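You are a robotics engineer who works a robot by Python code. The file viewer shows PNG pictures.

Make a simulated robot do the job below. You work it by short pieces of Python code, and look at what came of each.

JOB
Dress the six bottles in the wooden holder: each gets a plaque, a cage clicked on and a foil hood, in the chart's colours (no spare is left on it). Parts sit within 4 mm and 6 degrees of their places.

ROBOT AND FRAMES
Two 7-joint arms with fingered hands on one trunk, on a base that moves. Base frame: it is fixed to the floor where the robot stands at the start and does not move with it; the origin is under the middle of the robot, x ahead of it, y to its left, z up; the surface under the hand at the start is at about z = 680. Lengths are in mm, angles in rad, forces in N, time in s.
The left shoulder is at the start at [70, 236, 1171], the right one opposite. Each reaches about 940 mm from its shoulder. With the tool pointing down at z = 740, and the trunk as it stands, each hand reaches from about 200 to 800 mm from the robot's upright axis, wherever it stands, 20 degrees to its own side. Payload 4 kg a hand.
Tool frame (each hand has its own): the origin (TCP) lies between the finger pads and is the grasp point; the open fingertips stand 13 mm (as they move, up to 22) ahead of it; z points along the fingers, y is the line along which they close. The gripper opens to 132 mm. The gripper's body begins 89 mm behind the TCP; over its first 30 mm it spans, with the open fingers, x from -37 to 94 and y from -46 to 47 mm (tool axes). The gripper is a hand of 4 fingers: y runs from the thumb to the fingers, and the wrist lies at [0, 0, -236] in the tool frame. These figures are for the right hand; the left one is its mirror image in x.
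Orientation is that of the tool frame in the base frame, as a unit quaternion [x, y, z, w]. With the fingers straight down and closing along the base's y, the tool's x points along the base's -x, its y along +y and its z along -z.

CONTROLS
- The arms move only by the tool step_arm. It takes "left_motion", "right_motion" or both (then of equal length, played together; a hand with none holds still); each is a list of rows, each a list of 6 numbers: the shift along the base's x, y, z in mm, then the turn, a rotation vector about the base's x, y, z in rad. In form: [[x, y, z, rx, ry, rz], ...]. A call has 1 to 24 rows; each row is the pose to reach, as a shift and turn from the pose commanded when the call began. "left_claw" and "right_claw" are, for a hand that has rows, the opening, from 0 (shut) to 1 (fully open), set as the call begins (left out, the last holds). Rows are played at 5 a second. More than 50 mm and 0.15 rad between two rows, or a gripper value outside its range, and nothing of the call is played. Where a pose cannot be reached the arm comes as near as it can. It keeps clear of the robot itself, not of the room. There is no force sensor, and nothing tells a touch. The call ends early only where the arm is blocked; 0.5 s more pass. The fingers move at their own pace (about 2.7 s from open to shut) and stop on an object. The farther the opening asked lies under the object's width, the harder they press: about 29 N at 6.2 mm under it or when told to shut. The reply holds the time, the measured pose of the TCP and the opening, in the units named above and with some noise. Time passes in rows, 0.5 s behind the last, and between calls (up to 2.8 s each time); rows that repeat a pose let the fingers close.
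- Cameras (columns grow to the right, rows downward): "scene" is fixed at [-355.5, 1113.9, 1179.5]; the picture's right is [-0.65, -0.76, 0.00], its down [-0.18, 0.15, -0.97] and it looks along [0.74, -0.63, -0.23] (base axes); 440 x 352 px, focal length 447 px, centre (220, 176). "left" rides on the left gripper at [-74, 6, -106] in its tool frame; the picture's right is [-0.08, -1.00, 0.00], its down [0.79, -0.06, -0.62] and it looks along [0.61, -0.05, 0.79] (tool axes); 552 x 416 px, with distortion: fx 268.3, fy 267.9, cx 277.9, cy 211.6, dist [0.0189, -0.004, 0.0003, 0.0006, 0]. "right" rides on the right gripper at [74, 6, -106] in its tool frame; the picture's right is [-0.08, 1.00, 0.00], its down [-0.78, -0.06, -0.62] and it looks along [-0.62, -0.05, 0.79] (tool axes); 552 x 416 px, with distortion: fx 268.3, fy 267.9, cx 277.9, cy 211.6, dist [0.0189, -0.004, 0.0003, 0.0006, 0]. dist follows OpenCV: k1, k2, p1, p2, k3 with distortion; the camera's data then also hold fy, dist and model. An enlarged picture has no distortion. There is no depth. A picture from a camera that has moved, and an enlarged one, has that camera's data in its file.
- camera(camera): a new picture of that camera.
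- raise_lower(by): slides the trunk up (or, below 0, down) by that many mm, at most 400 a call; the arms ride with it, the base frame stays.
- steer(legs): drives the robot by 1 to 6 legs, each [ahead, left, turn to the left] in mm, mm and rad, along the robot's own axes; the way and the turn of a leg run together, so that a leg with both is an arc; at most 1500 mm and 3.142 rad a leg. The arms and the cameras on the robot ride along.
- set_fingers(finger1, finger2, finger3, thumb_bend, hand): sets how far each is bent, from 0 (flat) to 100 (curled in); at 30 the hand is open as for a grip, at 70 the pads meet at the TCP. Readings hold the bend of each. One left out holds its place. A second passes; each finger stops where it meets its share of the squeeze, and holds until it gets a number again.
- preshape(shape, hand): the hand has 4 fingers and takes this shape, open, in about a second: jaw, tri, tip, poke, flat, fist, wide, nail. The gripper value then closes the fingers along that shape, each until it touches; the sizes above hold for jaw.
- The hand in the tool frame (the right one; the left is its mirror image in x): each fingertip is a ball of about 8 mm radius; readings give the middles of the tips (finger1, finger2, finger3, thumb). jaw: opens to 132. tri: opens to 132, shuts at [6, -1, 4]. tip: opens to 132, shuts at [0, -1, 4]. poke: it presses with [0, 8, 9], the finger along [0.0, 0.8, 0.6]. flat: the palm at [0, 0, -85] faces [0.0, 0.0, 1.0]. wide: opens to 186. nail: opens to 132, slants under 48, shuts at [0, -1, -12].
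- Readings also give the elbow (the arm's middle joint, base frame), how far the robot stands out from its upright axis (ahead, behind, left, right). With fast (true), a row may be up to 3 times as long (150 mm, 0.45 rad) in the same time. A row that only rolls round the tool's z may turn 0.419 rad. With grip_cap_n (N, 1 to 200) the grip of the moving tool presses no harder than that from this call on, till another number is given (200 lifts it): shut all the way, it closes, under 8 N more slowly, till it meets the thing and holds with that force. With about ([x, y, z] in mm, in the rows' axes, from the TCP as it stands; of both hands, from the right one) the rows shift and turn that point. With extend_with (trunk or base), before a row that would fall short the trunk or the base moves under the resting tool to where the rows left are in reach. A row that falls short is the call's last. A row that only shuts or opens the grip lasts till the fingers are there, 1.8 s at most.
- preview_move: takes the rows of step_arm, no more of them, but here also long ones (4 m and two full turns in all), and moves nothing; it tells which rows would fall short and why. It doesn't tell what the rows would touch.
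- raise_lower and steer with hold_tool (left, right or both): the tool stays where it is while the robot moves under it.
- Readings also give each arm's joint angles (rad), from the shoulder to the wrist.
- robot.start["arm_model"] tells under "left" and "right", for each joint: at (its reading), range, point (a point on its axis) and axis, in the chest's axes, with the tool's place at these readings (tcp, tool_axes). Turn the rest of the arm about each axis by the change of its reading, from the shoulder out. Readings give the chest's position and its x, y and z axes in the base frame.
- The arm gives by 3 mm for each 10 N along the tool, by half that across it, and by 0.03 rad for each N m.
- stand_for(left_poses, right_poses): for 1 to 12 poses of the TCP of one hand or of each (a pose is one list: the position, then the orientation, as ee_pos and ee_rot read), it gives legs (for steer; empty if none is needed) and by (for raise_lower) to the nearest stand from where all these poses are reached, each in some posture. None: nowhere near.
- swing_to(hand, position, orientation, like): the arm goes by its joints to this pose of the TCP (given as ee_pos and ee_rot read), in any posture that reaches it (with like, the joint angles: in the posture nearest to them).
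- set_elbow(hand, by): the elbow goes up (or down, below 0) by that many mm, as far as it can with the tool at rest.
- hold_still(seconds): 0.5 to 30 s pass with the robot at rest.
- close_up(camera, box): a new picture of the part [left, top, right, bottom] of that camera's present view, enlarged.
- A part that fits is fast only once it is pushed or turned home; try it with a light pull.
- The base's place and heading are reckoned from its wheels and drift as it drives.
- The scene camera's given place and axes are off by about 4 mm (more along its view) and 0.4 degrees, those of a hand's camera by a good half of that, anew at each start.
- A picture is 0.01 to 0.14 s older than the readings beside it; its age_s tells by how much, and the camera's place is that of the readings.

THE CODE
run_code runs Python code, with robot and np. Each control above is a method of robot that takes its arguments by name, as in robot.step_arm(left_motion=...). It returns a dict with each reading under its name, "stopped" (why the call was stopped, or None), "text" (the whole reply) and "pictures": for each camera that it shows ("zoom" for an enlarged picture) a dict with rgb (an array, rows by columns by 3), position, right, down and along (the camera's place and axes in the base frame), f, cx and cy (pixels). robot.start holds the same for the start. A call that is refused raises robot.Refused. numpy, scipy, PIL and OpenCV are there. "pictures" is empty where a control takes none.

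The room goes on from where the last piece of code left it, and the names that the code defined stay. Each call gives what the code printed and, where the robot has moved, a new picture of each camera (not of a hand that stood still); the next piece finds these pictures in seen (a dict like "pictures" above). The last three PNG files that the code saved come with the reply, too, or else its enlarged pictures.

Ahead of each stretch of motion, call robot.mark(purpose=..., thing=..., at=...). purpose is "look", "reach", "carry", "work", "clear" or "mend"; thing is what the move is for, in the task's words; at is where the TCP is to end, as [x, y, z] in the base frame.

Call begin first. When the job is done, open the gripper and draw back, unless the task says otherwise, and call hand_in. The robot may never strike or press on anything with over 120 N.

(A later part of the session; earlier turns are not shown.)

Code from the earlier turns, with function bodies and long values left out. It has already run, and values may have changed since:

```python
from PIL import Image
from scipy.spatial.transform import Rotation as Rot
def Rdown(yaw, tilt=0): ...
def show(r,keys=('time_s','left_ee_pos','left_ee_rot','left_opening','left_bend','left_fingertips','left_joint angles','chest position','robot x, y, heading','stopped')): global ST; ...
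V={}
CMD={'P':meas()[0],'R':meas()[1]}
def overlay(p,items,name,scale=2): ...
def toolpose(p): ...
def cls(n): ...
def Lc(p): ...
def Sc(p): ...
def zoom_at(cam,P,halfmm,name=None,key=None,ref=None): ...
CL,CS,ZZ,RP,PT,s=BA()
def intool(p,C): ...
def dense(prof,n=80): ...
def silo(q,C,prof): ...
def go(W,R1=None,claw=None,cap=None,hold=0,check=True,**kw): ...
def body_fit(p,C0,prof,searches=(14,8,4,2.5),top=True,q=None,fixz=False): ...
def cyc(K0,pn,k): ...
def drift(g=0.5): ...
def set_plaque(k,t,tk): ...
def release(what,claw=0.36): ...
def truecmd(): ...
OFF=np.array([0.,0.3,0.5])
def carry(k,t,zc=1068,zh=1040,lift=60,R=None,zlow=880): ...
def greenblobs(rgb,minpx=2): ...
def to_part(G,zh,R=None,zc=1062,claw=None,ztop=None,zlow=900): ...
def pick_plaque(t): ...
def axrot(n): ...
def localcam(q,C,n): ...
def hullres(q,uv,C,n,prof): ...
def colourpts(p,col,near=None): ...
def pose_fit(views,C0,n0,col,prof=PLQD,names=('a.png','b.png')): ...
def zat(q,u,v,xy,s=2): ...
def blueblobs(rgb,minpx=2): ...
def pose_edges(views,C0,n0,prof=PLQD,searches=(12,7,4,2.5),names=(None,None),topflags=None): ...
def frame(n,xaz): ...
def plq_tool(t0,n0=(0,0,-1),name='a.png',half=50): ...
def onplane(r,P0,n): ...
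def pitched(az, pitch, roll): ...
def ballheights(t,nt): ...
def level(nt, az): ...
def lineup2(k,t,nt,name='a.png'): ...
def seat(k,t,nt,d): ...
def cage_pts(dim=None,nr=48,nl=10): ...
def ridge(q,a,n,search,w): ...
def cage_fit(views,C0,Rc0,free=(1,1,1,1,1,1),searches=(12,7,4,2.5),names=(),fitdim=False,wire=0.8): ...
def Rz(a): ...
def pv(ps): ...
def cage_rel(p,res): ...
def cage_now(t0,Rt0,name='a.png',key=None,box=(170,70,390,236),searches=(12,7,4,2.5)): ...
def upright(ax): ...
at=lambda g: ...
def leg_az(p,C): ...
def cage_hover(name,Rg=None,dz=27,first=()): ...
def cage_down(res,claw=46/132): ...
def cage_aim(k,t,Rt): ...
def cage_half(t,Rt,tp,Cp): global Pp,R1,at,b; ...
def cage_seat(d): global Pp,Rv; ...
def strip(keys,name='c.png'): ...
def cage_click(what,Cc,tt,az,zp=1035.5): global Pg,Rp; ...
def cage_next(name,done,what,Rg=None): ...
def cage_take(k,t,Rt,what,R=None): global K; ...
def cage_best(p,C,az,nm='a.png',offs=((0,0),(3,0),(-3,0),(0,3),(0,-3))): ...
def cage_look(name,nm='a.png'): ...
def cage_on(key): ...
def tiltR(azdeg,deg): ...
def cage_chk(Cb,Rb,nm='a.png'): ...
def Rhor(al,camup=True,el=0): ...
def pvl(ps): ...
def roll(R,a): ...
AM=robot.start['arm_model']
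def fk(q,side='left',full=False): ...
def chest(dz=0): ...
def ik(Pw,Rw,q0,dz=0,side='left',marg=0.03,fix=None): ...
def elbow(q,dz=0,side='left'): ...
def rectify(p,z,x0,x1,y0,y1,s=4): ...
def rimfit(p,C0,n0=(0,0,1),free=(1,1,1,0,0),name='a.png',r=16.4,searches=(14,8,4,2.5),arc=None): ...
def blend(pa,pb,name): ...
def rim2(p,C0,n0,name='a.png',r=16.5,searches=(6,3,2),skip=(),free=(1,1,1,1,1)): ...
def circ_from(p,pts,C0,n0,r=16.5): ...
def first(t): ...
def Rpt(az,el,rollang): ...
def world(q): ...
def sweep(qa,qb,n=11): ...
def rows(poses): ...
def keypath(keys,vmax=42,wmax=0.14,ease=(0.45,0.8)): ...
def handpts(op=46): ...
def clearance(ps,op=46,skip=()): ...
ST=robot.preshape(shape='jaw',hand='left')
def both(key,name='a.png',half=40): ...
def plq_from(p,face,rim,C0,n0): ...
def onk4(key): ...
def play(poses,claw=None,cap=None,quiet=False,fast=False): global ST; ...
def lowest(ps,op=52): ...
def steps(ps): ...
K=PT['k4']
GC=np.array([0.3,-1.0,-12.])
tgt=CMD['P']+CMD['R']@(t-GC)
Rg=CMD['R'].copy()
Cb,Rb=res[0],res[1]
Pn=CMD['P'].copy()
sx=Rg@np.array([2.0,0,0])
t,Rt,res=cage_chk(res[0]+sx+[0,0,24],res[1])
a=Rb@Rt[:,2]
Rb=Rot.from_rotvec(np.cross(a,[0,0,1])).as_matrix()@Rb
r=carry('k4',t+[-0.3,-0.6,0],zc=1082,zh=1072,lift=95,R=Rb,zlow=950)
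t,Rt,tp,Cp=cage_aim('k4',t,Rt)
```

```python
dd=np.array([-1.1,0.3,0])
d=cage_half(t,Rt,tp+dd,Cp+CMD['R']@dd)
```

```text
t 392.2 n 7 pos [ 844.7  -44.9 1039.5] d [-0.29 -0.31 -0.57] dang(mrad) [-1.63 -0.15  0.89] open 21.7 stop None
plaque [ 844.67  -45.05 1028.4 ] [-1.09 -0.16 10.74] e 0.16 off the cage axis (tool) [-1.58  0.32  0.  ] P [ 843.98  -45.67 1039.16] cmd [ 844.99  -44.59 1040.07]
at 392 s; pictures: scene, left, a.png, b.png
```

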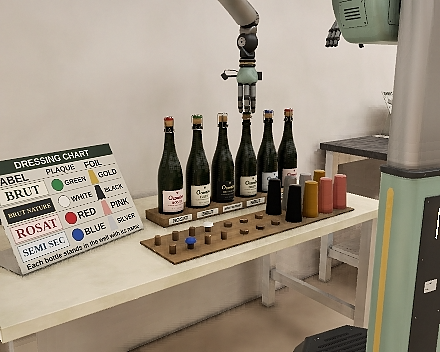

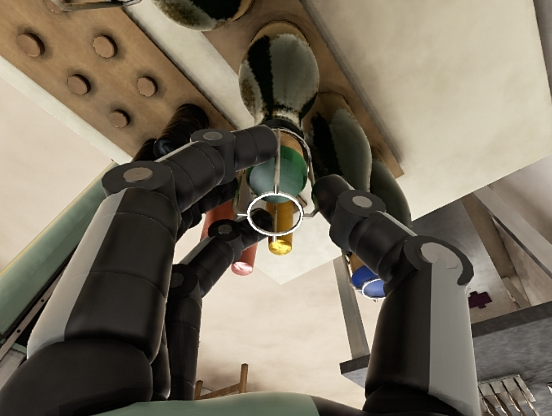

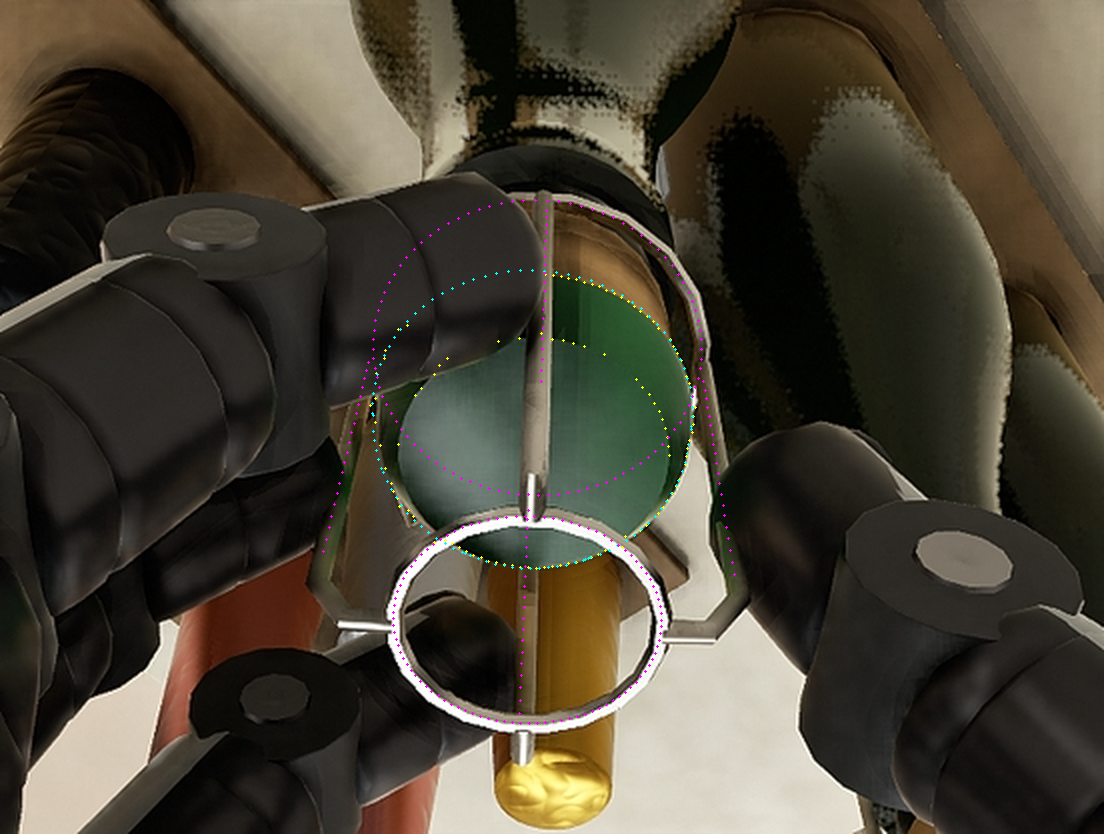

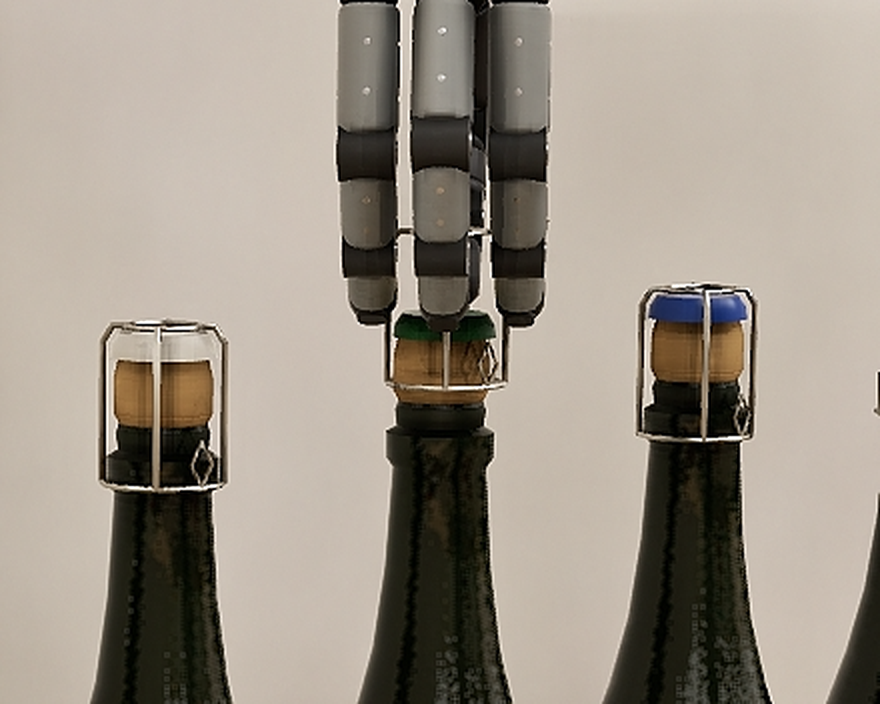

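```python
Cc,tt,az=cage_seat(np.array([-2.3,0.4,0])); strip(['Shalf','S0','S1'],'b.png')
assert np.hypot(tt[0],tt[1]+1)<3.5 and abs(az+45)<10
cage_click('the second BRUT bottle',Cc,tt,az-0.7)
```

```text
t 393.7 n 5 pos [ 847.5  -43.5 1017.7] d [ 1.54 -0.23  0.13] dang(mrad) [-1.63 -0.15  0.89] open 22.5 stop None
t 395.4 n 1 pos [ 847.8  -43.3 1017.6] d [ 1.84 -0.03  0.03] dang(mrad) [-1.62 -0.16  2.75] open 47.7 stop None
left_fingertips [[-22.7, 30.8, 4.9], [-0.3, 33.1, 6.0], [22.0, 30.6, 5.2], [-0.2, -35.5, 3.3]]
t 396.5 n 4 pos [ 844.7  -43.  1050.5] d [-0.34  0.24 -0.5 ] dang(mrad) [-2.21 -5.21  2.64] open 45.5 stop None
cage on the bottle [ 845.5   -44.42 1030.8 ] (0.12145924888180465, 82) axis [-7.16 -1.63] legs -41.5 195.6514643387108 hand -135.99545018994937 tool [-0.28 -0.46 20.06] P [ 844.91  -44.28 1050.86] cmd [ 845.04  -43.24 1051.  ]
t 400.4 n 10 pos [ 847.3  -45.7 1044.3] d [ 2.47 -2.52  8.8 ] dang(mrad) [ -8.48 -16.37   0.79] open 5.0 stop None
left_fingertips [[-23.2, 10.3, 5.0], [0.7, 10.6, 4.9], [22.6, 9.7, 4.3], [0.4, -9.2, 2.5]]
t 401.9 n 2 pos [ 843.2  -44.8 1048.7] d [-1.63 -1.62  0.7 ] dang(mrad) [-1.11 -2.6   0.79] open 3.5 stop None
t 403.7 n 7 pos [ 844.8  -43.9 1016.9] d [ 0.01 -0.67 -0.1 ] dang(mrad) [-0.81  1.83 -0.05] open 44.6 stop None
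t 405.0 n 1 pos [ 845.1  -44.3 1017.2] d [ 0.31 -1.07  0.2 ] dang(mrad) [-0.81  1.83 -0.05] open 33.0 stop None
left_fingertips [[-22.9, 22.2, 3.5], [0.1, 27.5, 4.4], [23.1, 22.2, 4.1], [-0.1, -25.7, 3.3]]
t 405.9 n 2 pos [ 844.4  -43.3 1019.8] d [-0.39 -0.07 -2.2 ] dang(mrad) [ 1.02  2.64 -0.05] open 31.0 stop None
left_fingertips [[-23.1, 20.2, 4.1], [0.1, 27.1, 5.8], [23.4, 19.6, 3.6], [0.1, -25.0, 3.2]]
[ 844.45  -44.59 1019.39] [ 844.79  -43.23 1022.  ]
at 406 s; pictures: scene, left, b.png, a.png, c.png
```

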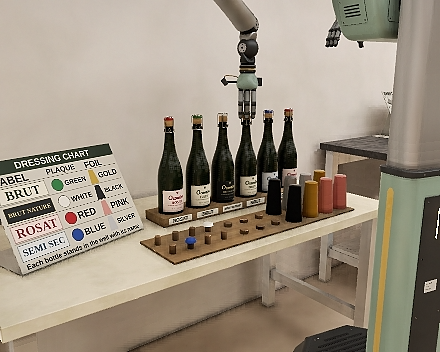

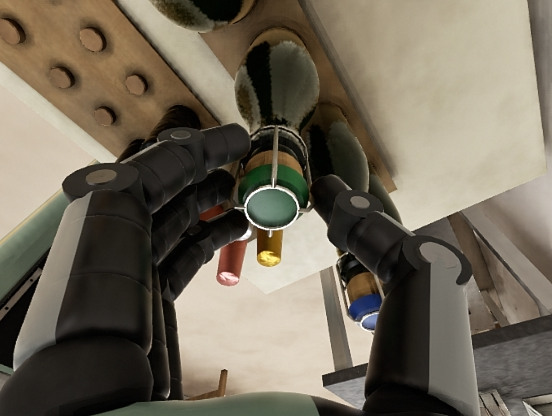

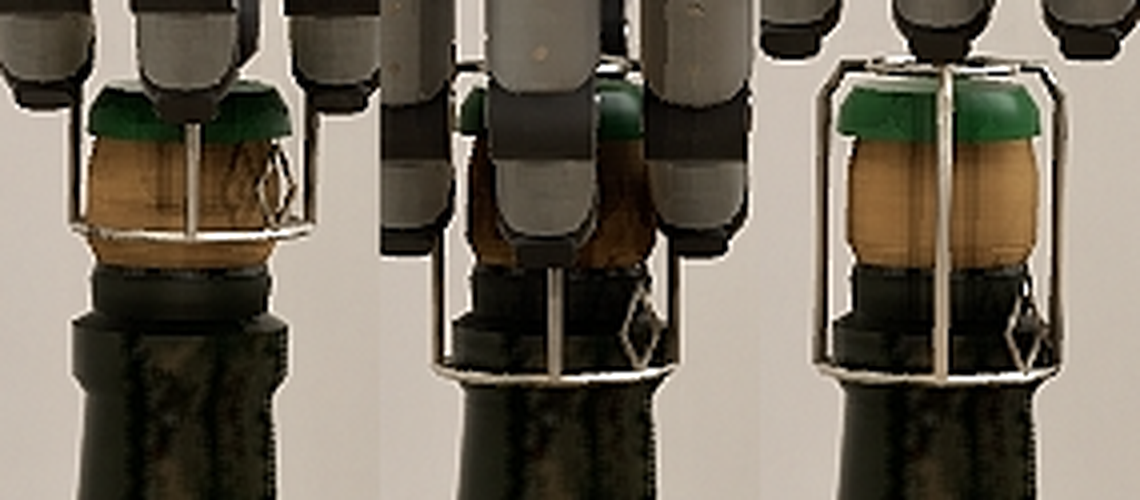

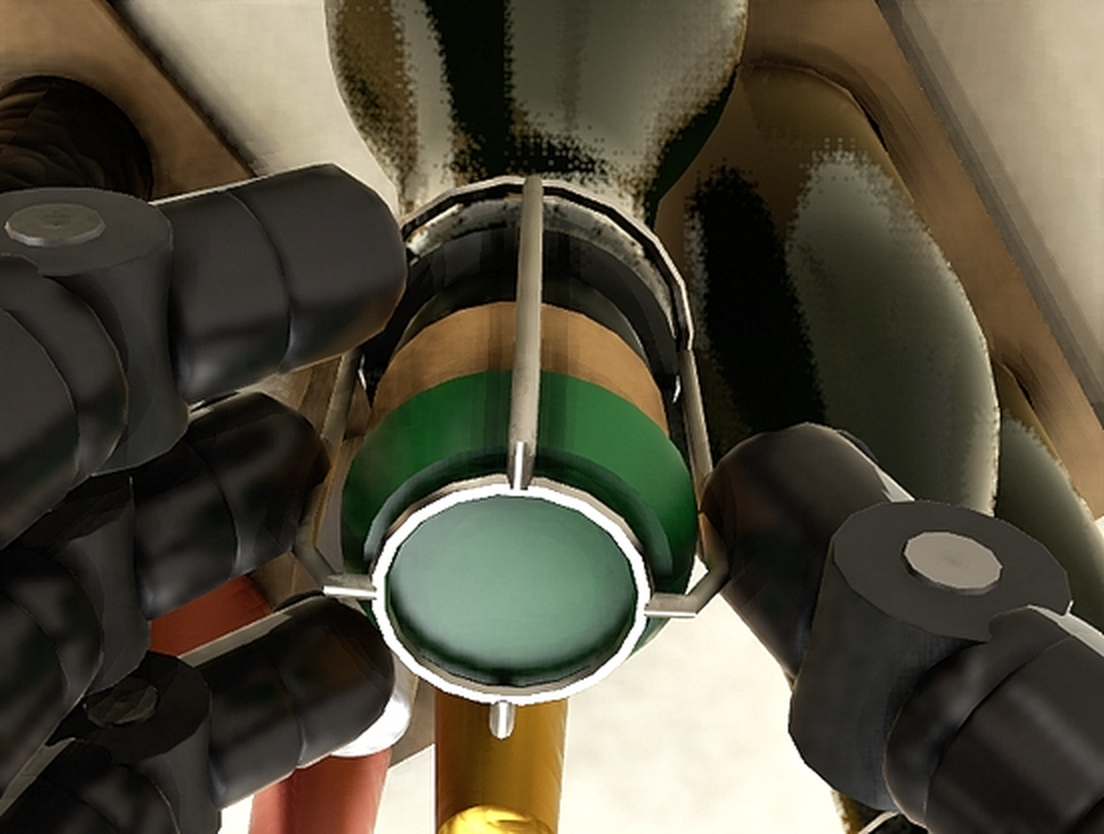

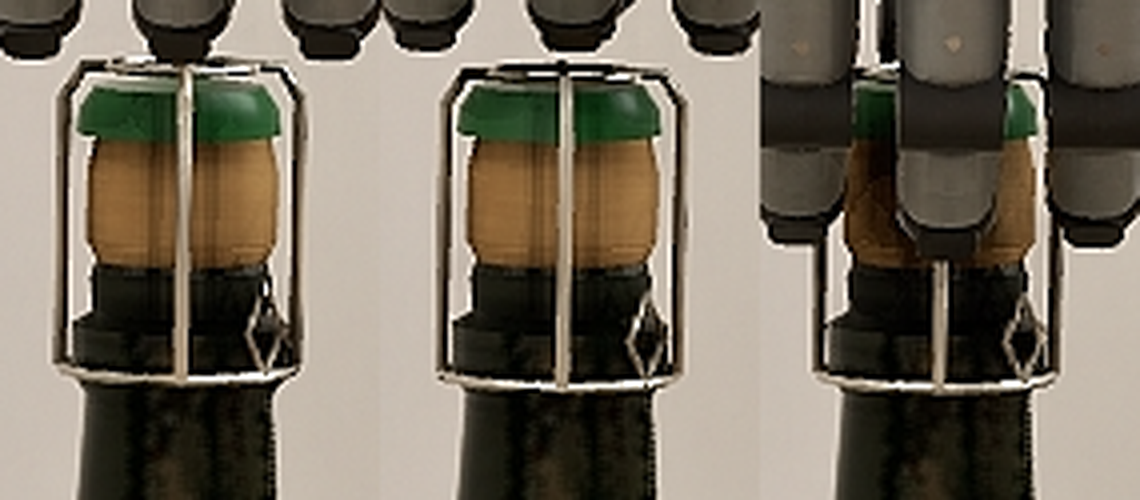

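```python
p=robot.camera(camera='scene')['pictures']['scene']; V['sc0']=p
Image.fromarray(p['rgb']).resize((1320,1056),Image.LANCZOS).save('a.png')
z=zoom_at('scene',[615,-135,750],170,'b.png',key='sc_hoods')
r=robot.camera(camera='right')['pictures']['right']; Image.fromarray(r['rgb']).resize((1104,832),Image.LANCZOS).save('c.png')
print(OFF)
```

```text
[0.  0.3 0.5]
at 406 s; pictures: a.png, b.png, c.png
```

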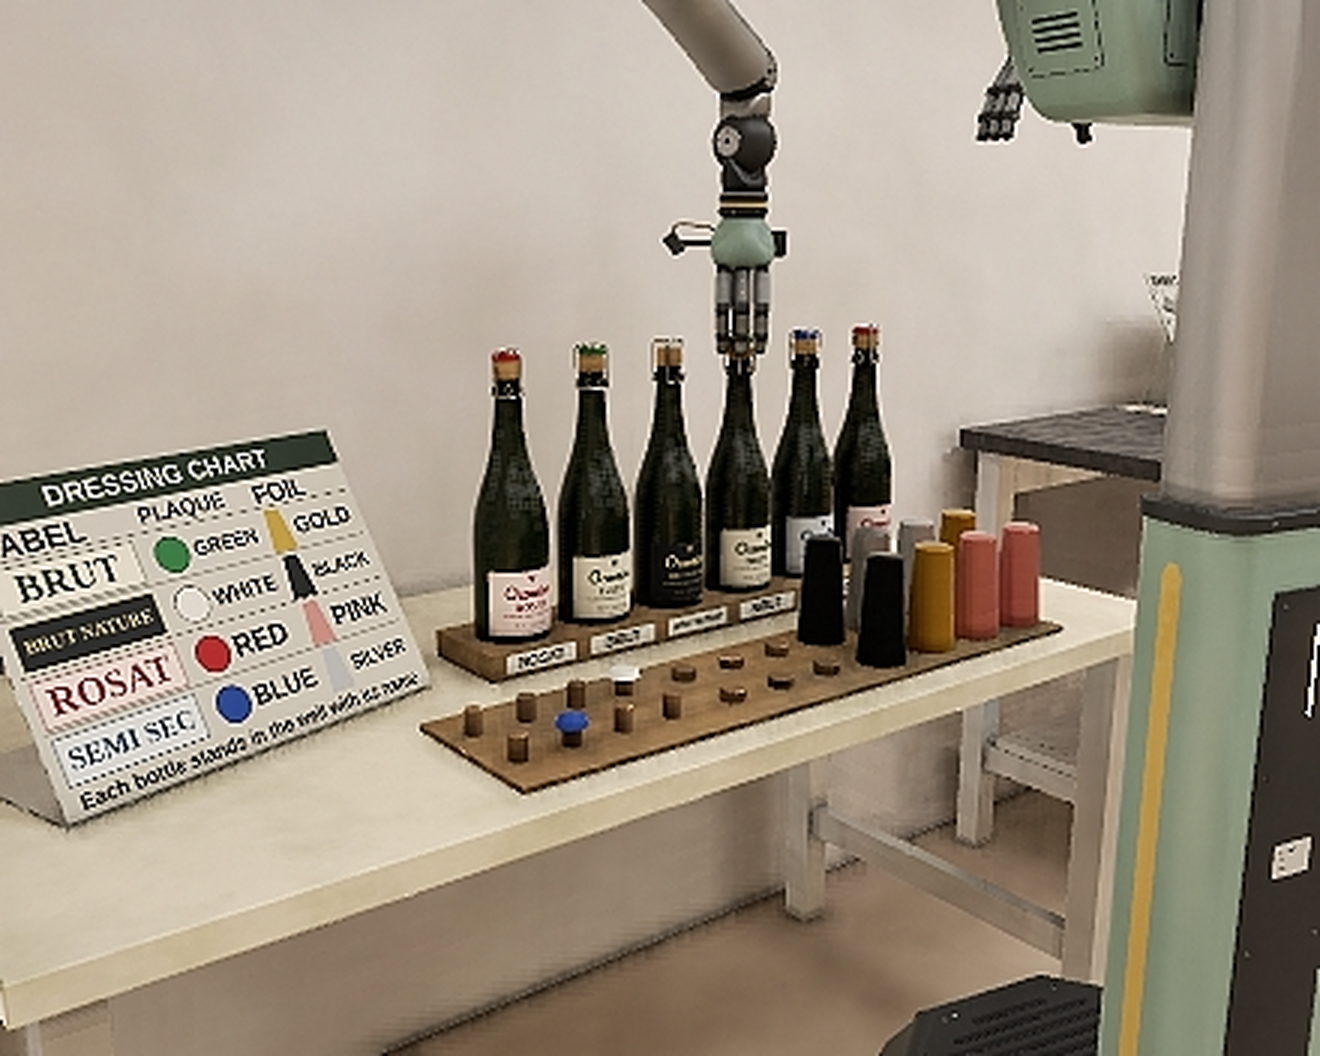

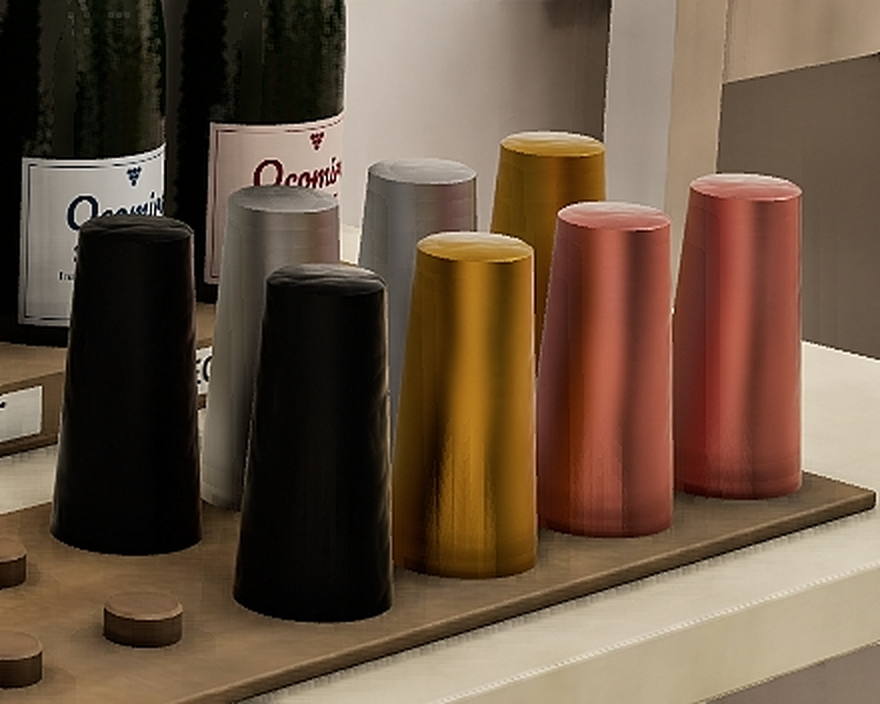

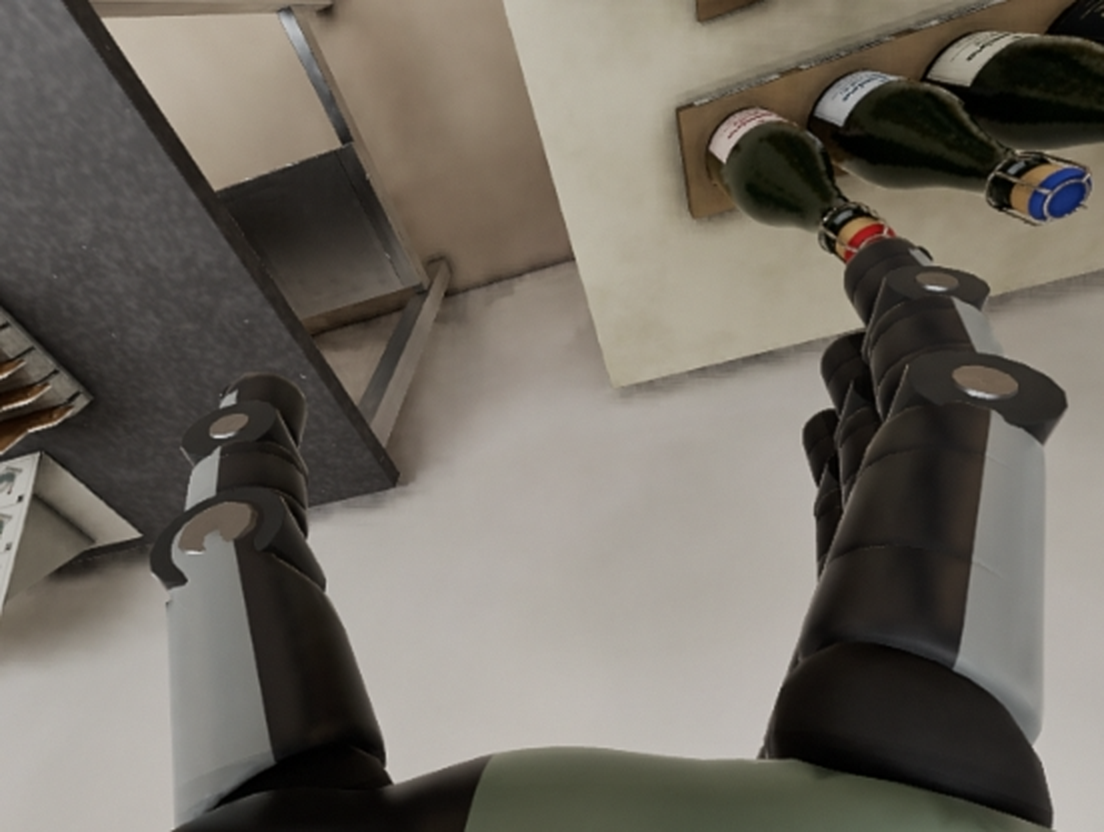

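```python
print(ST['left_joint angles'],ST['chest position'])
am=robot.start['arm_model']['left']
print(am if len(str(am))<2500 else str(am)[:2500])
z=zoom_at('scene',PT['k2']+[0,0,-60],85,'a.png',key='sc_k2')
```

```text
[1.623, 0.559, -2.018, 1.674, -1.15, 0.002, -0.956] [294.0, -92.9, 1448.7]
{'at': [2.05181, 0.79482, -1.83033, 2.15967, -1.46084, 0.32376, -1.80205], 'range': [[-1.15192, 2.96706], [-0.40143, 2.56563], [-2.56563, 2.56563], [0.03491, 2.51327], [-1.46608, 1.46608], [-2.00713, 2.00713], [-3.00197, 3.00197]], 'point': [[66.0, 162.3, 0.5], [66.0, 235.5, 0.5], [130.6, 309.9, 34.5], [304.2, 462.2, 116.7], [406.8, 200.3, 98.1], [431.5, 206.0, 23.8], [431.8, 206.1, -31.2]], 'axis': [[0.0, -1.0, 0.0], [-0.4657, 0.0, 0.885], [-0.6198, -0.7138, -0.3261], [0.2879, 0.1797, -0.9406], [-0.9209, -0.2176, -0.3235], [-0.2296, 0.9733, -0.001], [-0.0058, -0.0004, 1.0]], 'slides': [False, False, False, False, False, False, False], 'tcp': [432.9, 206.1, -212.5], 'tool_axes': [[-1.0, -0.0004, -0.0058], [-0.0004, 1.0, 0.0004], [0.0058, 0.0004, -1.0]]}
at 406 s; pictures: a.png
```

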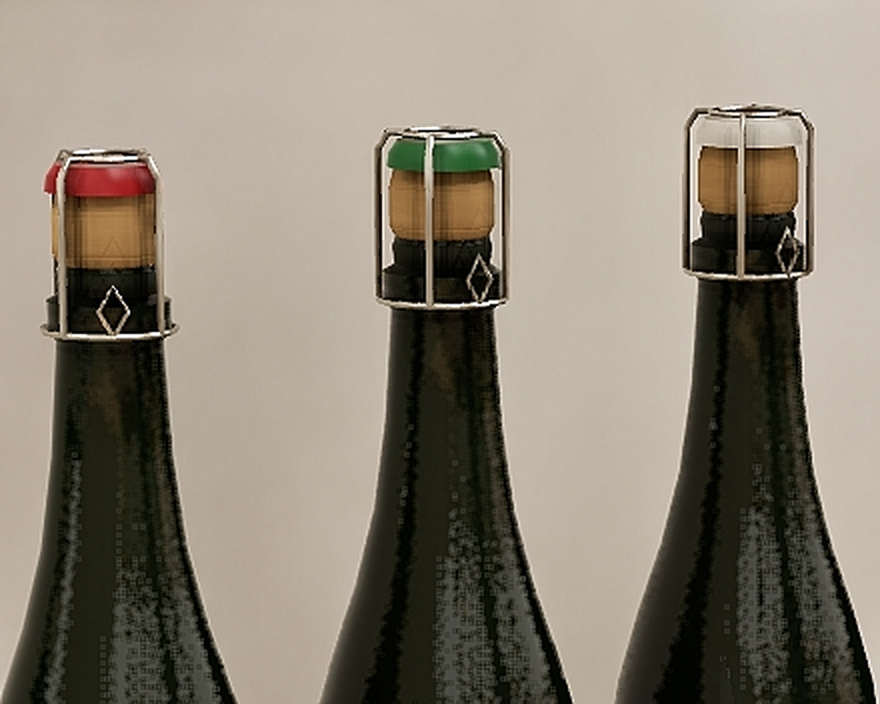

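```python
q0=np.array(ST['left_joint angles'])
lo,hi=np.array(AM['left']['range']).T
def bestmarg(P,R,q0=q0):
    best=None
    for j3 in np.linspace(-2.5,-1.0,11):
        q,e=ik(np.array(P,float),R,q0,fix=(2,j3))
        if e<0.01:
            m=np.minimum(q-lo,hi-q).min()
            if best is None or m>best[0]: best=(round(m,2),np.round(q,2))
    return best
for k in ['k1','k2','k3','k4','k5','k6']:
    for az in (-92,-132):
        print(k,az,bestmarg([*PT[k][:2],1138],Rdown(np.radians(az))))
for k in ['hk1','hg1','hp1','hp2','hs2','hg2']:
    for z in (786,920):
        print(k,z,bestmarg([*PT[k][:2],z],Rdown(np.radians(-92))))
```

```text
k1 -92 (np.float64(0.1), array([ 2.19,  1.27, -2.35,  1.69, -1.37,  0.15, -0.99]))
k1 -132 (np.float64(0.1), array([ 2.19,  1.27, -2.35,  1.69, -1.37,  0.15, -1.69]))
k2 -92 (np.float64(0.22), array([ 2.15,  1.06, -2.35,  1.86, -1.24,  0.19, -0.64]))
k2 -132 (np.float64(0.22), array([ 2.15,  1.06, -2.35,  1.86, -1.24,  0.19, -1.34]))
k3 -92 (np.float64(0.26), array([ 2.02,  0.83, -2.2 ,  1.89, -1.21,  0.2 , -0.36]))
k3 -132 (np.float64(0.26), array([ 2.02,  0.83, -2.2 ,  1.89, -1.21,  0.2 , -1.06]))
k4 -92 (np.float64(0.37), array([ 2.01,  0.52, -2.2 ,  1.81, -1.1 ,  0.27, -0.13]))
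k4 -132 (np.float64(0.37), array([ 2.01,  0.52, -2.2 ,  1.81, -1.1 ,  0.27, -0.83]))
k5 -92 (np.float64(0.37), array([ 1.99,  0.21, -2.2 ,  1.62, -1.02,  0.38,  0.02]))
k5 -132 (np.float64(0.37), array([ 1.99,  0.21, -2.2 ,  1.62, -1.02,  0.38, -0.68]))
k6 -92 (np.float64(0.3), array([ 1.94, -0.1 , -2.2 ,  1.28, -1.02,  0.53,  0.06]))
k6 -132 (np.float64(0.3), array([ 1.94, -0.1 , -2.2 ,  1.28, -1.02,  0.53, -0.64]))
hk1 786 (np.float64(0.6), array([ 0.79,  0.61, -1.9 ,  1.8 , -0.86, -0.78, -0.35]))
hk1 920 (np.float64(0.29), array([ 1.31,  0.52, -2.2 ,  2.23, -1.06, -0.63,  0.26]))
hg1 786 (np.float64(0.52), array([ 0.93,  0.32, -2.05,  1.68, -0.93, -0.67, -0.07]))
hg1 920 (np.float64(0.37), array([ 1.37,  0.22, -2.2 ,  2.1 , -1.06, -0.5 ,  0.45]))
hp1 786 (np.float64(0.48), array([ 0.95,  0.08, -2.05,  1.49, -0.99, -0.58,  0.03]))
hp1 920 (np.float64(0.37), array([ 1.42, -0.03, -2.2 ,  1.92, -1.02, -0.34,  0.54]))
hp2 786 (np.float64(0.39), array([ 0.37, -0.01, -1.15,  1.22, -1.07, -1.2 , -0.77]))
hp2 920 (np.float64(0.24), array([ 1.31, -0.16, -2.05,  1.66, -1.16, -0.29,  0.46]))
hs2 786 (np.float64(0.5), array([ 1.05,  0.1 , -2.05,  1.31, -0.93, -0.38, -0.14]))
hs2 920 (np.float64(0.37), array([ 1.37,  0.14, -2.05,  1.73, -1.09, -0.28,  0.2 ]))
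hg2 786 (np.float64(0.36), array([ 0.56, -0.04, -1.15,  0.99, -1.07, -1.  , -0.84]))
hg2 920 (np.float64(0.32), array([ 1.37, -0.08, -2.05,  1.49, -1.09, -0.16,  0.22]))
at 406 s; pictures: none, as the robot has not moved
```

```python
HOODS=['hk1','hg1','hp1','hp2','hk2','hs1','hs2','hg2']
def hclear(ps,op,present,extra=None):
    H=handpts(op); 
    if extra is not None: H=np.r_[H,extra]
    best=(1e9,)
    for i,(P,R) in enumerate(ps):
        X=P+H[:,:3]@R.T
        for k in present:
            rad=np.interp(X[:,2],[688,806.6],[28.5,21.5]); dr=np.linalg.norm(X[:,:2]-PT[k][:2],axis=1)-rad; dz=X[:,2]-807
            dd=np.where(dz>0,np.hypot(np.maximum(dr,0),dz),dr)-H[:,3]; j=np.argmin(dd)
            if dd[j]<best[0]: best=(round(float(dd[j]),1),i,k,H[j].tolist())
    return best
pres=list(HOODS)
for k in ['hg1','hp1','hp2','hk1','hs2','hg2']:
    pres.remove(k)
    print(k,[(az,hclear([(np.r_[PT[k][:2],789],Rdown(np.radians(az)))],60,pres)[0]) for az in (-92,-100,-110,-120,-132)])
print(ST['left_fingertips'],ST['left_opening'])
```

```text
hg1 [(-92, 4.0), (-100, 5.3), (-110, 10.5), (-120, 16.0), (-132, 5.9)]
hp1 [(-92, 4.1), (-100, 5.5), (-110, 10.6), (-120, 18.4), (-132, 24.3)]
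hp2 [(-92, 4.3), (-100, 5.8), (-110, 11.0), (-120, 18.8), (-132, 30.0)]
hk1 [(-92, 4.4), (-100, 5.7), (-110, 10.8), (-120, 18.5), (-132, 24.5)]
hs2 [(-92, 36.5), (-100, 30.4), (-110, 22.8), (-120, 15.7), (-132, 5.6)]
hg2 [(-92, 91.9), (-100, 91.8), (-110, 93.8), (-120, 86.7), (-132, 74.1)]
[[-23.1, 20.2, 4.1], [0.1, 27.1, 5.8], [23.4, 19.6, 3.6], [0.1, -25.0, 3.2]] 31.0
at 406 s; pictures: none, as the robot has not moved
```

```python
RH=Rdown(np.radians(-115))
robot.mark(purpose='clear',thing='cage on the second BRUT bottle',at=[844.8,-43.2,1066])
play([(CMD['P']-[0,0,1],CMD['R'])],claw=60/132,cap=200)
print(ST['left_fingertips'])
robot.mark(purpose='reach',thing='gold foil hood',at=[*PT['hg1'][:2],789])
r=to_part(PT['hg1'],830,R=RH,zc=1062,zlow=930,ztop=880)
p=robot.camera(camera='left')['pictures']['left']; V['hg1_h']=p
z=zoom_at('left',PT['hg1']-[0,0,30],75,'a.png',key='hg1_z')
z=zoom_at('scene',PT['hg1']+[0,0,0],75,'b.png',key='hg1_s')
z=zoom_at('scene',PT['k4']+[0,0,-20],45,'c.png',key='k4_done')
print(ST['left_fingertips'])
```

```text
t 407.8 n 1 pos [ 844.3  -42.9 1020.9] d [-0.49  0.33 -0.1 ] dang(mrad) [-0.81  1.83 -0.05] open 59.1 stop None
[[-23.1, 36.5, 6.0], [0.1, 38.3, 5.4], [22.4, 38.6, 4.7], [0.2, -38.6, 4.1]]
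t 410.7 n 13 pos [569.  -94.6 827.9] d [-1.67 -1.02 -2.1 ] dang(mrad) [ 6.74  4.3  -3.92] open 59.3 stop None
[1.103, 0.264, -2.164, 1.831, -0.974, -0.614, -0.246] [292.5, -93.7, 1448.6]
[[-22.2, 37.7, 6.0], [0.1, 38.3, 5.4], [22.4, 38.6, 4.7], [0.2, -38.6, 4.1]]
at 411 s; pictures: scene, left, a.png, b.png, c.png
```

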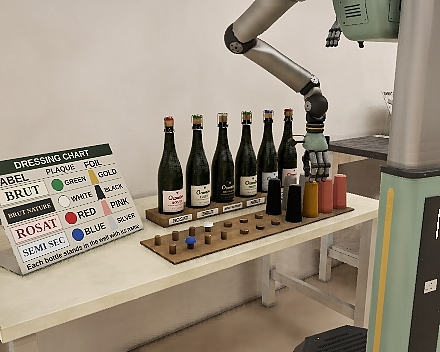

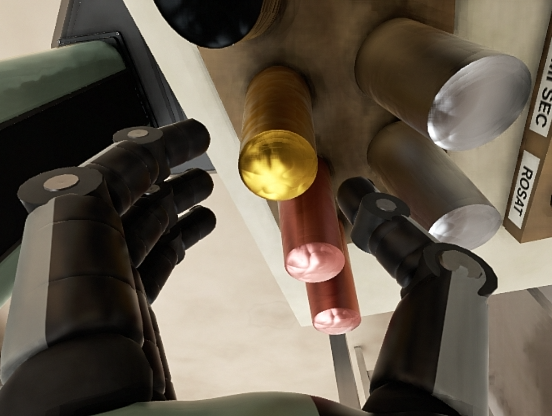

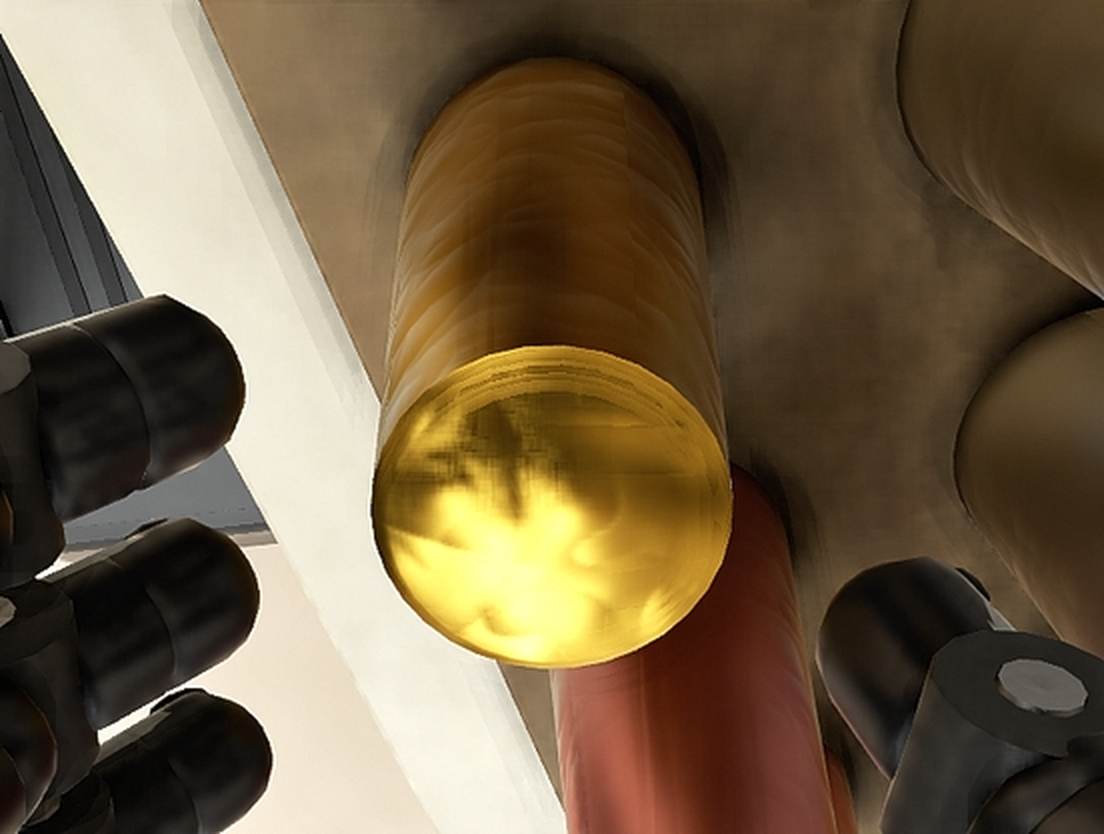

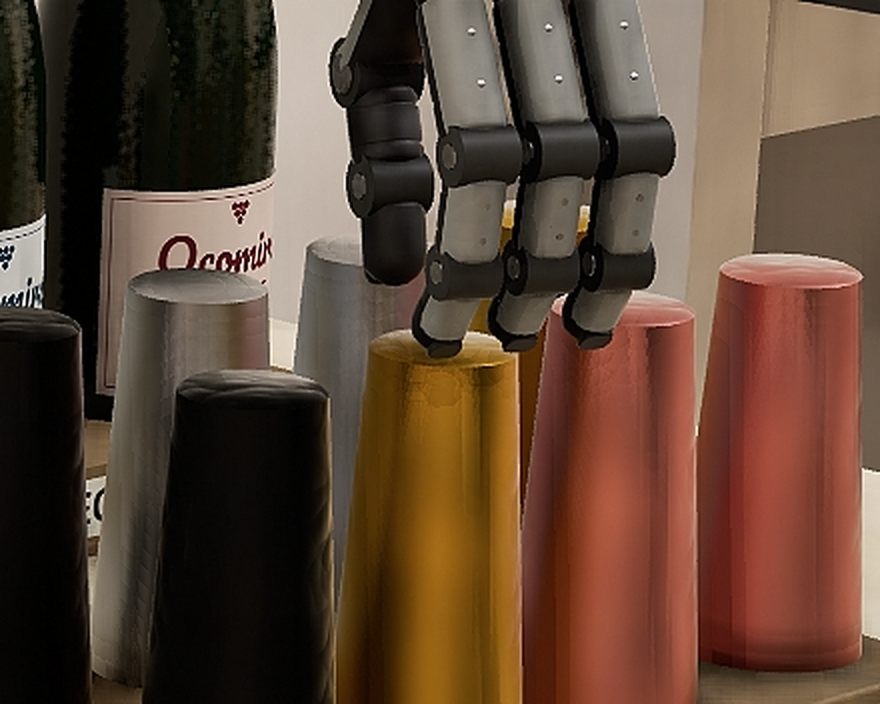

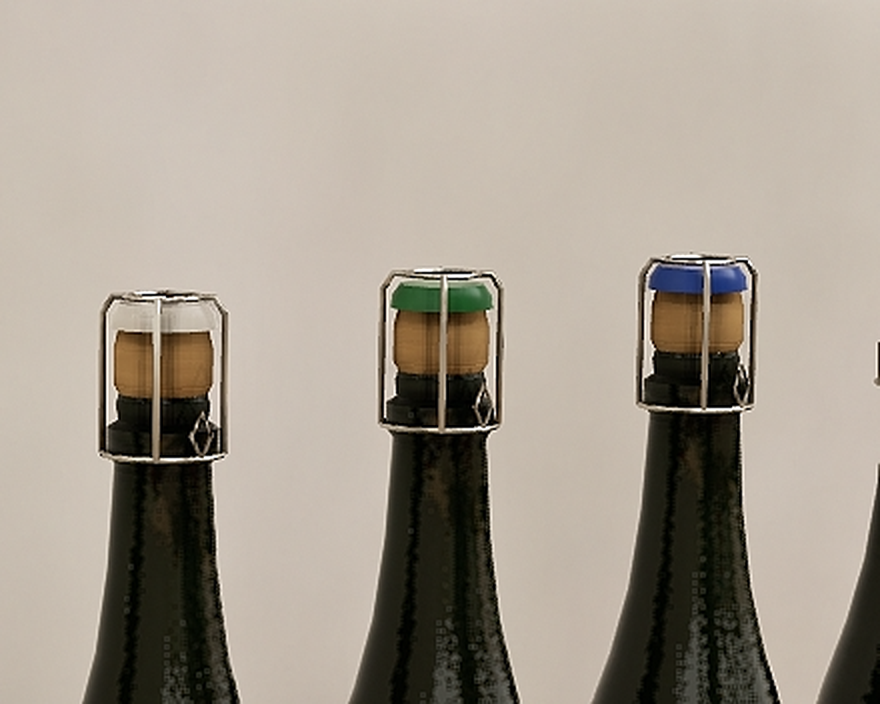

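```python
HP=dense(np.array([[0,21.5],[118,28.5]]))
p=V['hg1_z']
for fz in (True,False):
    C,uv,res=body_fit(p,PT['hg1']-[0,0,1],HP,searches=(20,10,5,3),fixz=fz)
    print(C,res,'in tool',intool(p,C),'tool',toolpose(p)[0])
overlay(p,[(uv,(255,255,0)),(silo(Lc(p),C,HP),(0,255,255))],'a.png')
# free fit of the profile: top radius, bottom radius, with heights from the scene camera
ps=V['hg1_s']; q=Sc(ps)
for k in ('hk1','hp2'):
    pass
ps2=V['sc_hoods']; q=Sc(ps2)
overlay(ps2,[(silo(q,PT[k]-[0,0,1],HP),(0,255,255)) for k in ('hk1','hk2','hp2','hg1')],'b.png')
```

```text
[570.23 -93.98 805.6 ] 0.24031398531137782 in tool [-1.11 -1.04 23.44] tool [568.81 -94.7  829.04]
[570.13 -94.74 803.46] 0.09248579133267043 in tool [-0.37 -1.28 25.58] tool [568.81 -94.7  829.04]
at 411 s; pictures: a.png, b.png
```

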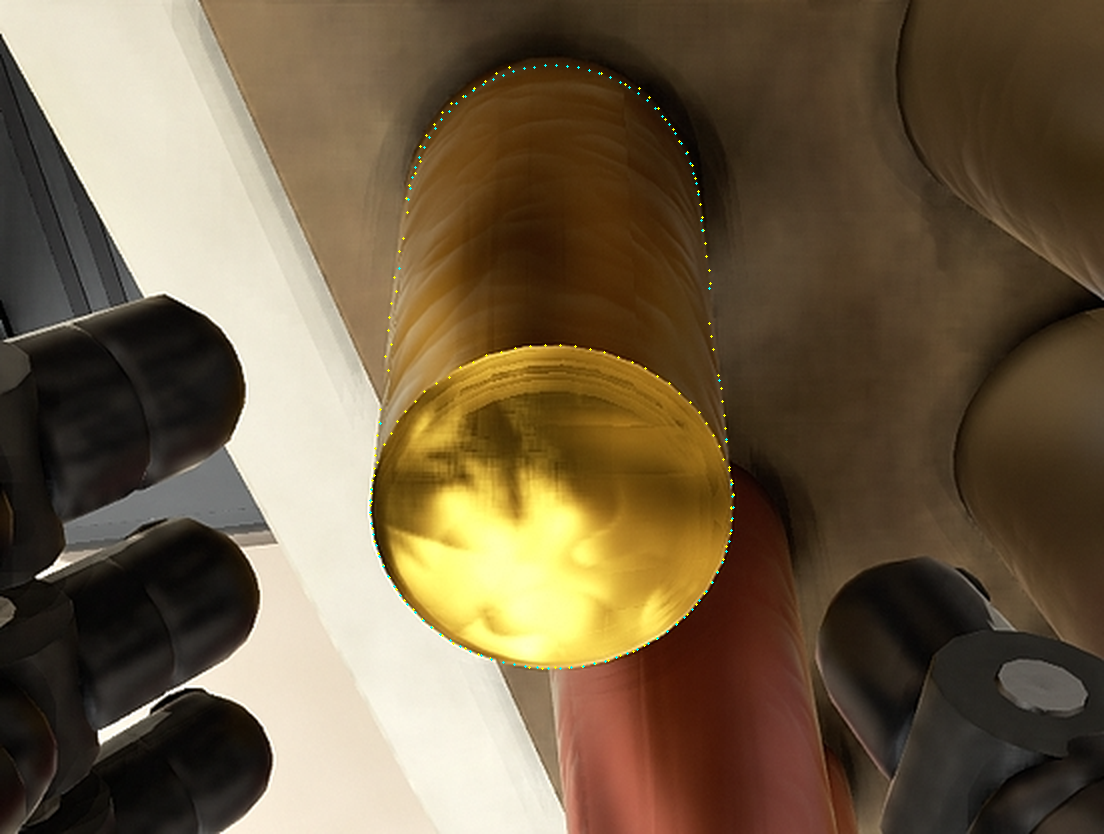

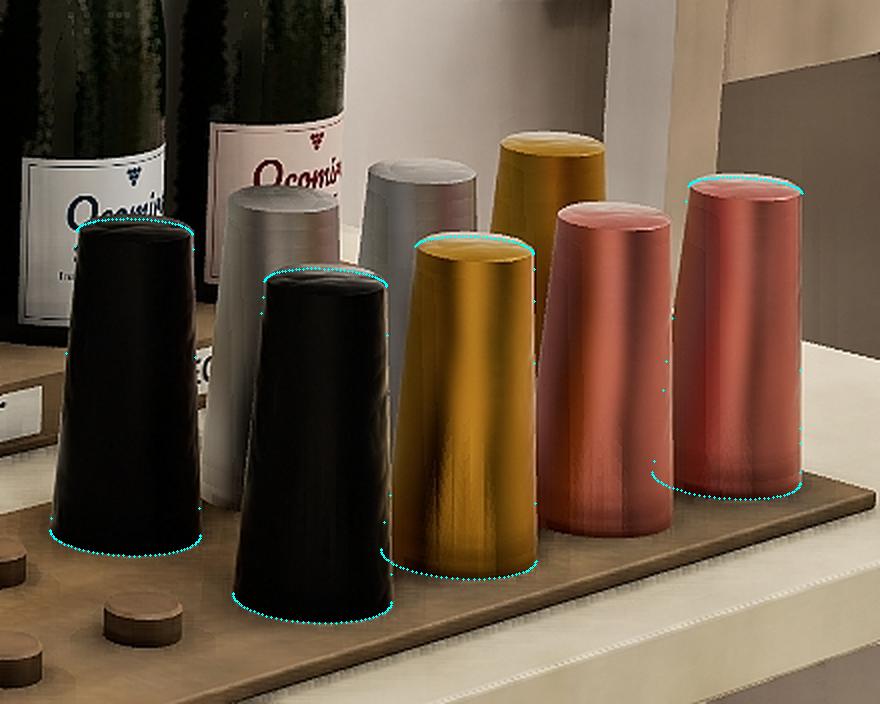

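```python
robot.mark(purpose='reach',thing='gold foil hood',at=[570.2,-93.6,787])
go([[570.2,-93.6,787]],v0=12,v1=6,acc=8)
play([(CMD['P'].copy(),CMD['R'])],claw=20/132,cap=4)
print(ST['left_fingertips'])
z=zoom_at('left',PT['hg1']-[0,0,30],70,'a.png',key='hg1_g')
z=zoom_at('scene',PT['hg1']+[0,0,-30],75,'b.png')
```

```text
t 411.8 n 4 pos [569.7 -94.7 786.1] d [-0.5 -1.1 -0.9] dang(mrad) [ 6.75  4.3  -5.61] open 59.3 stop None
t 413.1 n 1 pos [569.9 -94.6 786.4] d [-0.3 -1.  -0.6] dang(mrad) [ 3.37  2.15 -3.92] open 40.1 stop None
[[-23.3, 25.0, 5.4], [0.0, 31.2, 4.4], [22.8, 24.3, 5.0], [-0.4, -30.1, 2.5]]
at 413 s; pictures: scene, left, a.png, b.png
```

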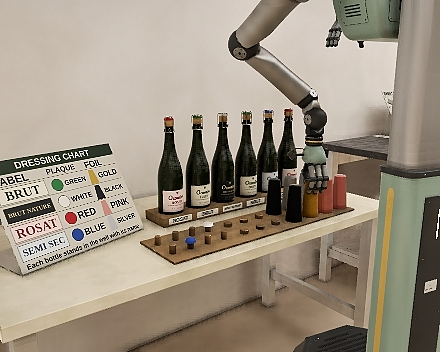

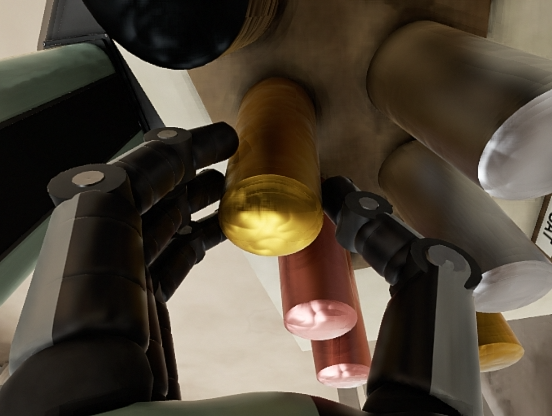

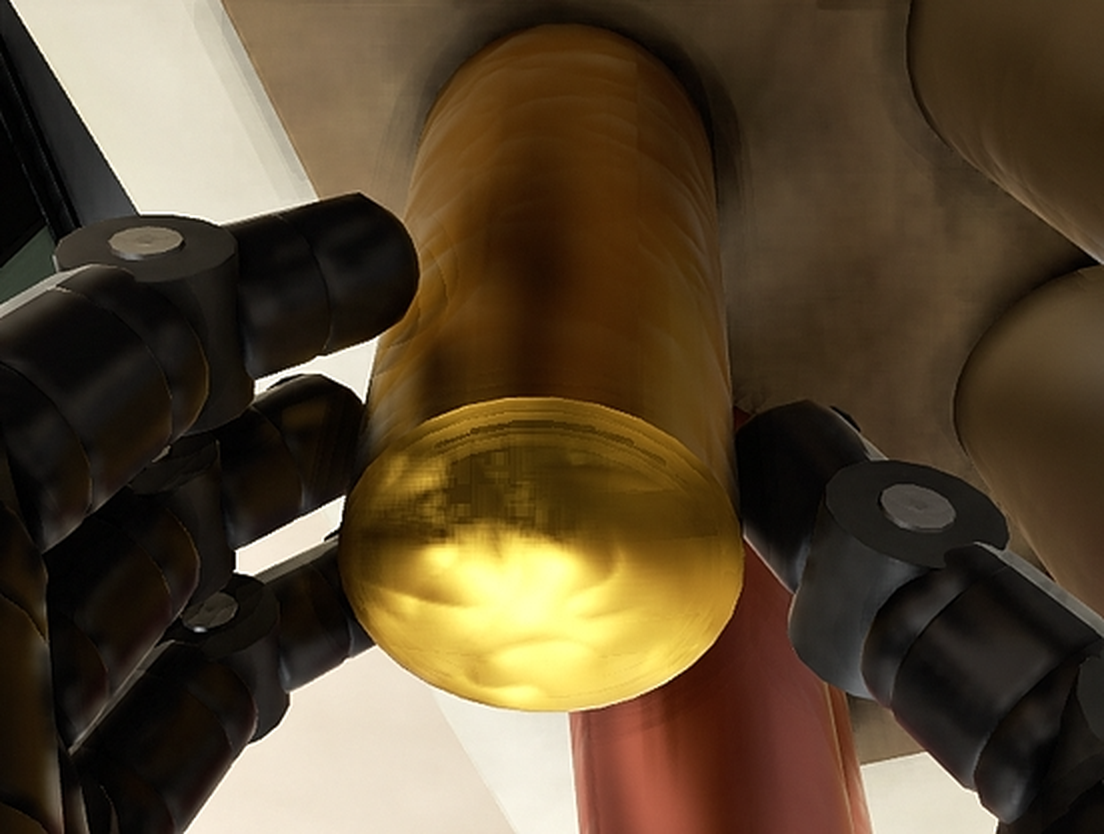

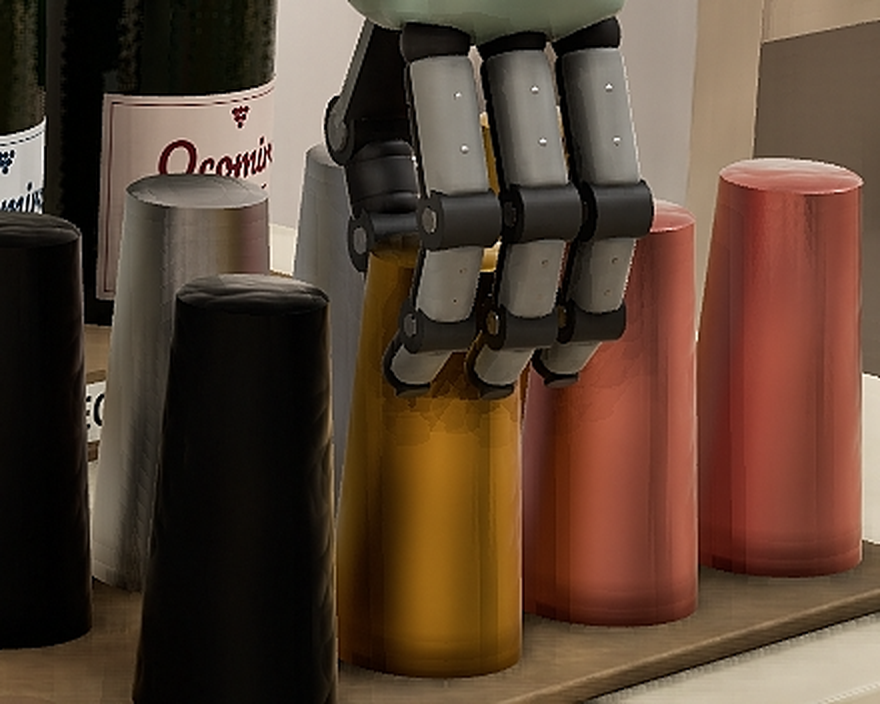

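```python
robot.mark(purpose='carry',thing='gold foil hood',at=[844.8,-44.7,1014])
P0=CMD['P'].copy()
play([(P0+[0,0,d],CMD['R']) for d in (0,0,1,3,7,13,21,30,37,40)])
print(ST['left_fingertips'])
z=zoom_at('left',PT['hg1']+[0,0,10],70,'a.png',key='hg1_l')
z2=zoom_at('scene',PT['hg1']+[0,0,-40],75,'b.png')
for key,dz in (('hg1_g',0),('hg1_l',40)):
    p=V[key]
    C,n,res=pose_edges([Lc(p)],np.array([570.2,-94,804+dz]),[0,0,1],prof=HP,searches=(20,10,5,3),names=('c.png',))
    print(C,n,res,intool(p,C))
```

```text
t 415.6 n 10 pos [568.4 -94.1 828.5] d [-1.8 -0.5  1.5] dang(mrad) [ 6.13  1.54 -3.92] open 39.5 stop None
[[-23.3, 25.0, 5.4], [0.2, 30.2, 5.7], [22.8, 24.3, 5.0], [-0.4, -30.1, 2.5]]
[569.4  -95.18 805.15] [0. 0. 1.] 0.09503107268902856 [ -0.71   1.6  -18.89]
[566.95 -94.32 846.9 ] [0. 0. 1.] 0.08277006905324708 [ -0.62   1.63 -18.62]
at 416 s; pictures: scene, left, a.png, b.png, c.png
```

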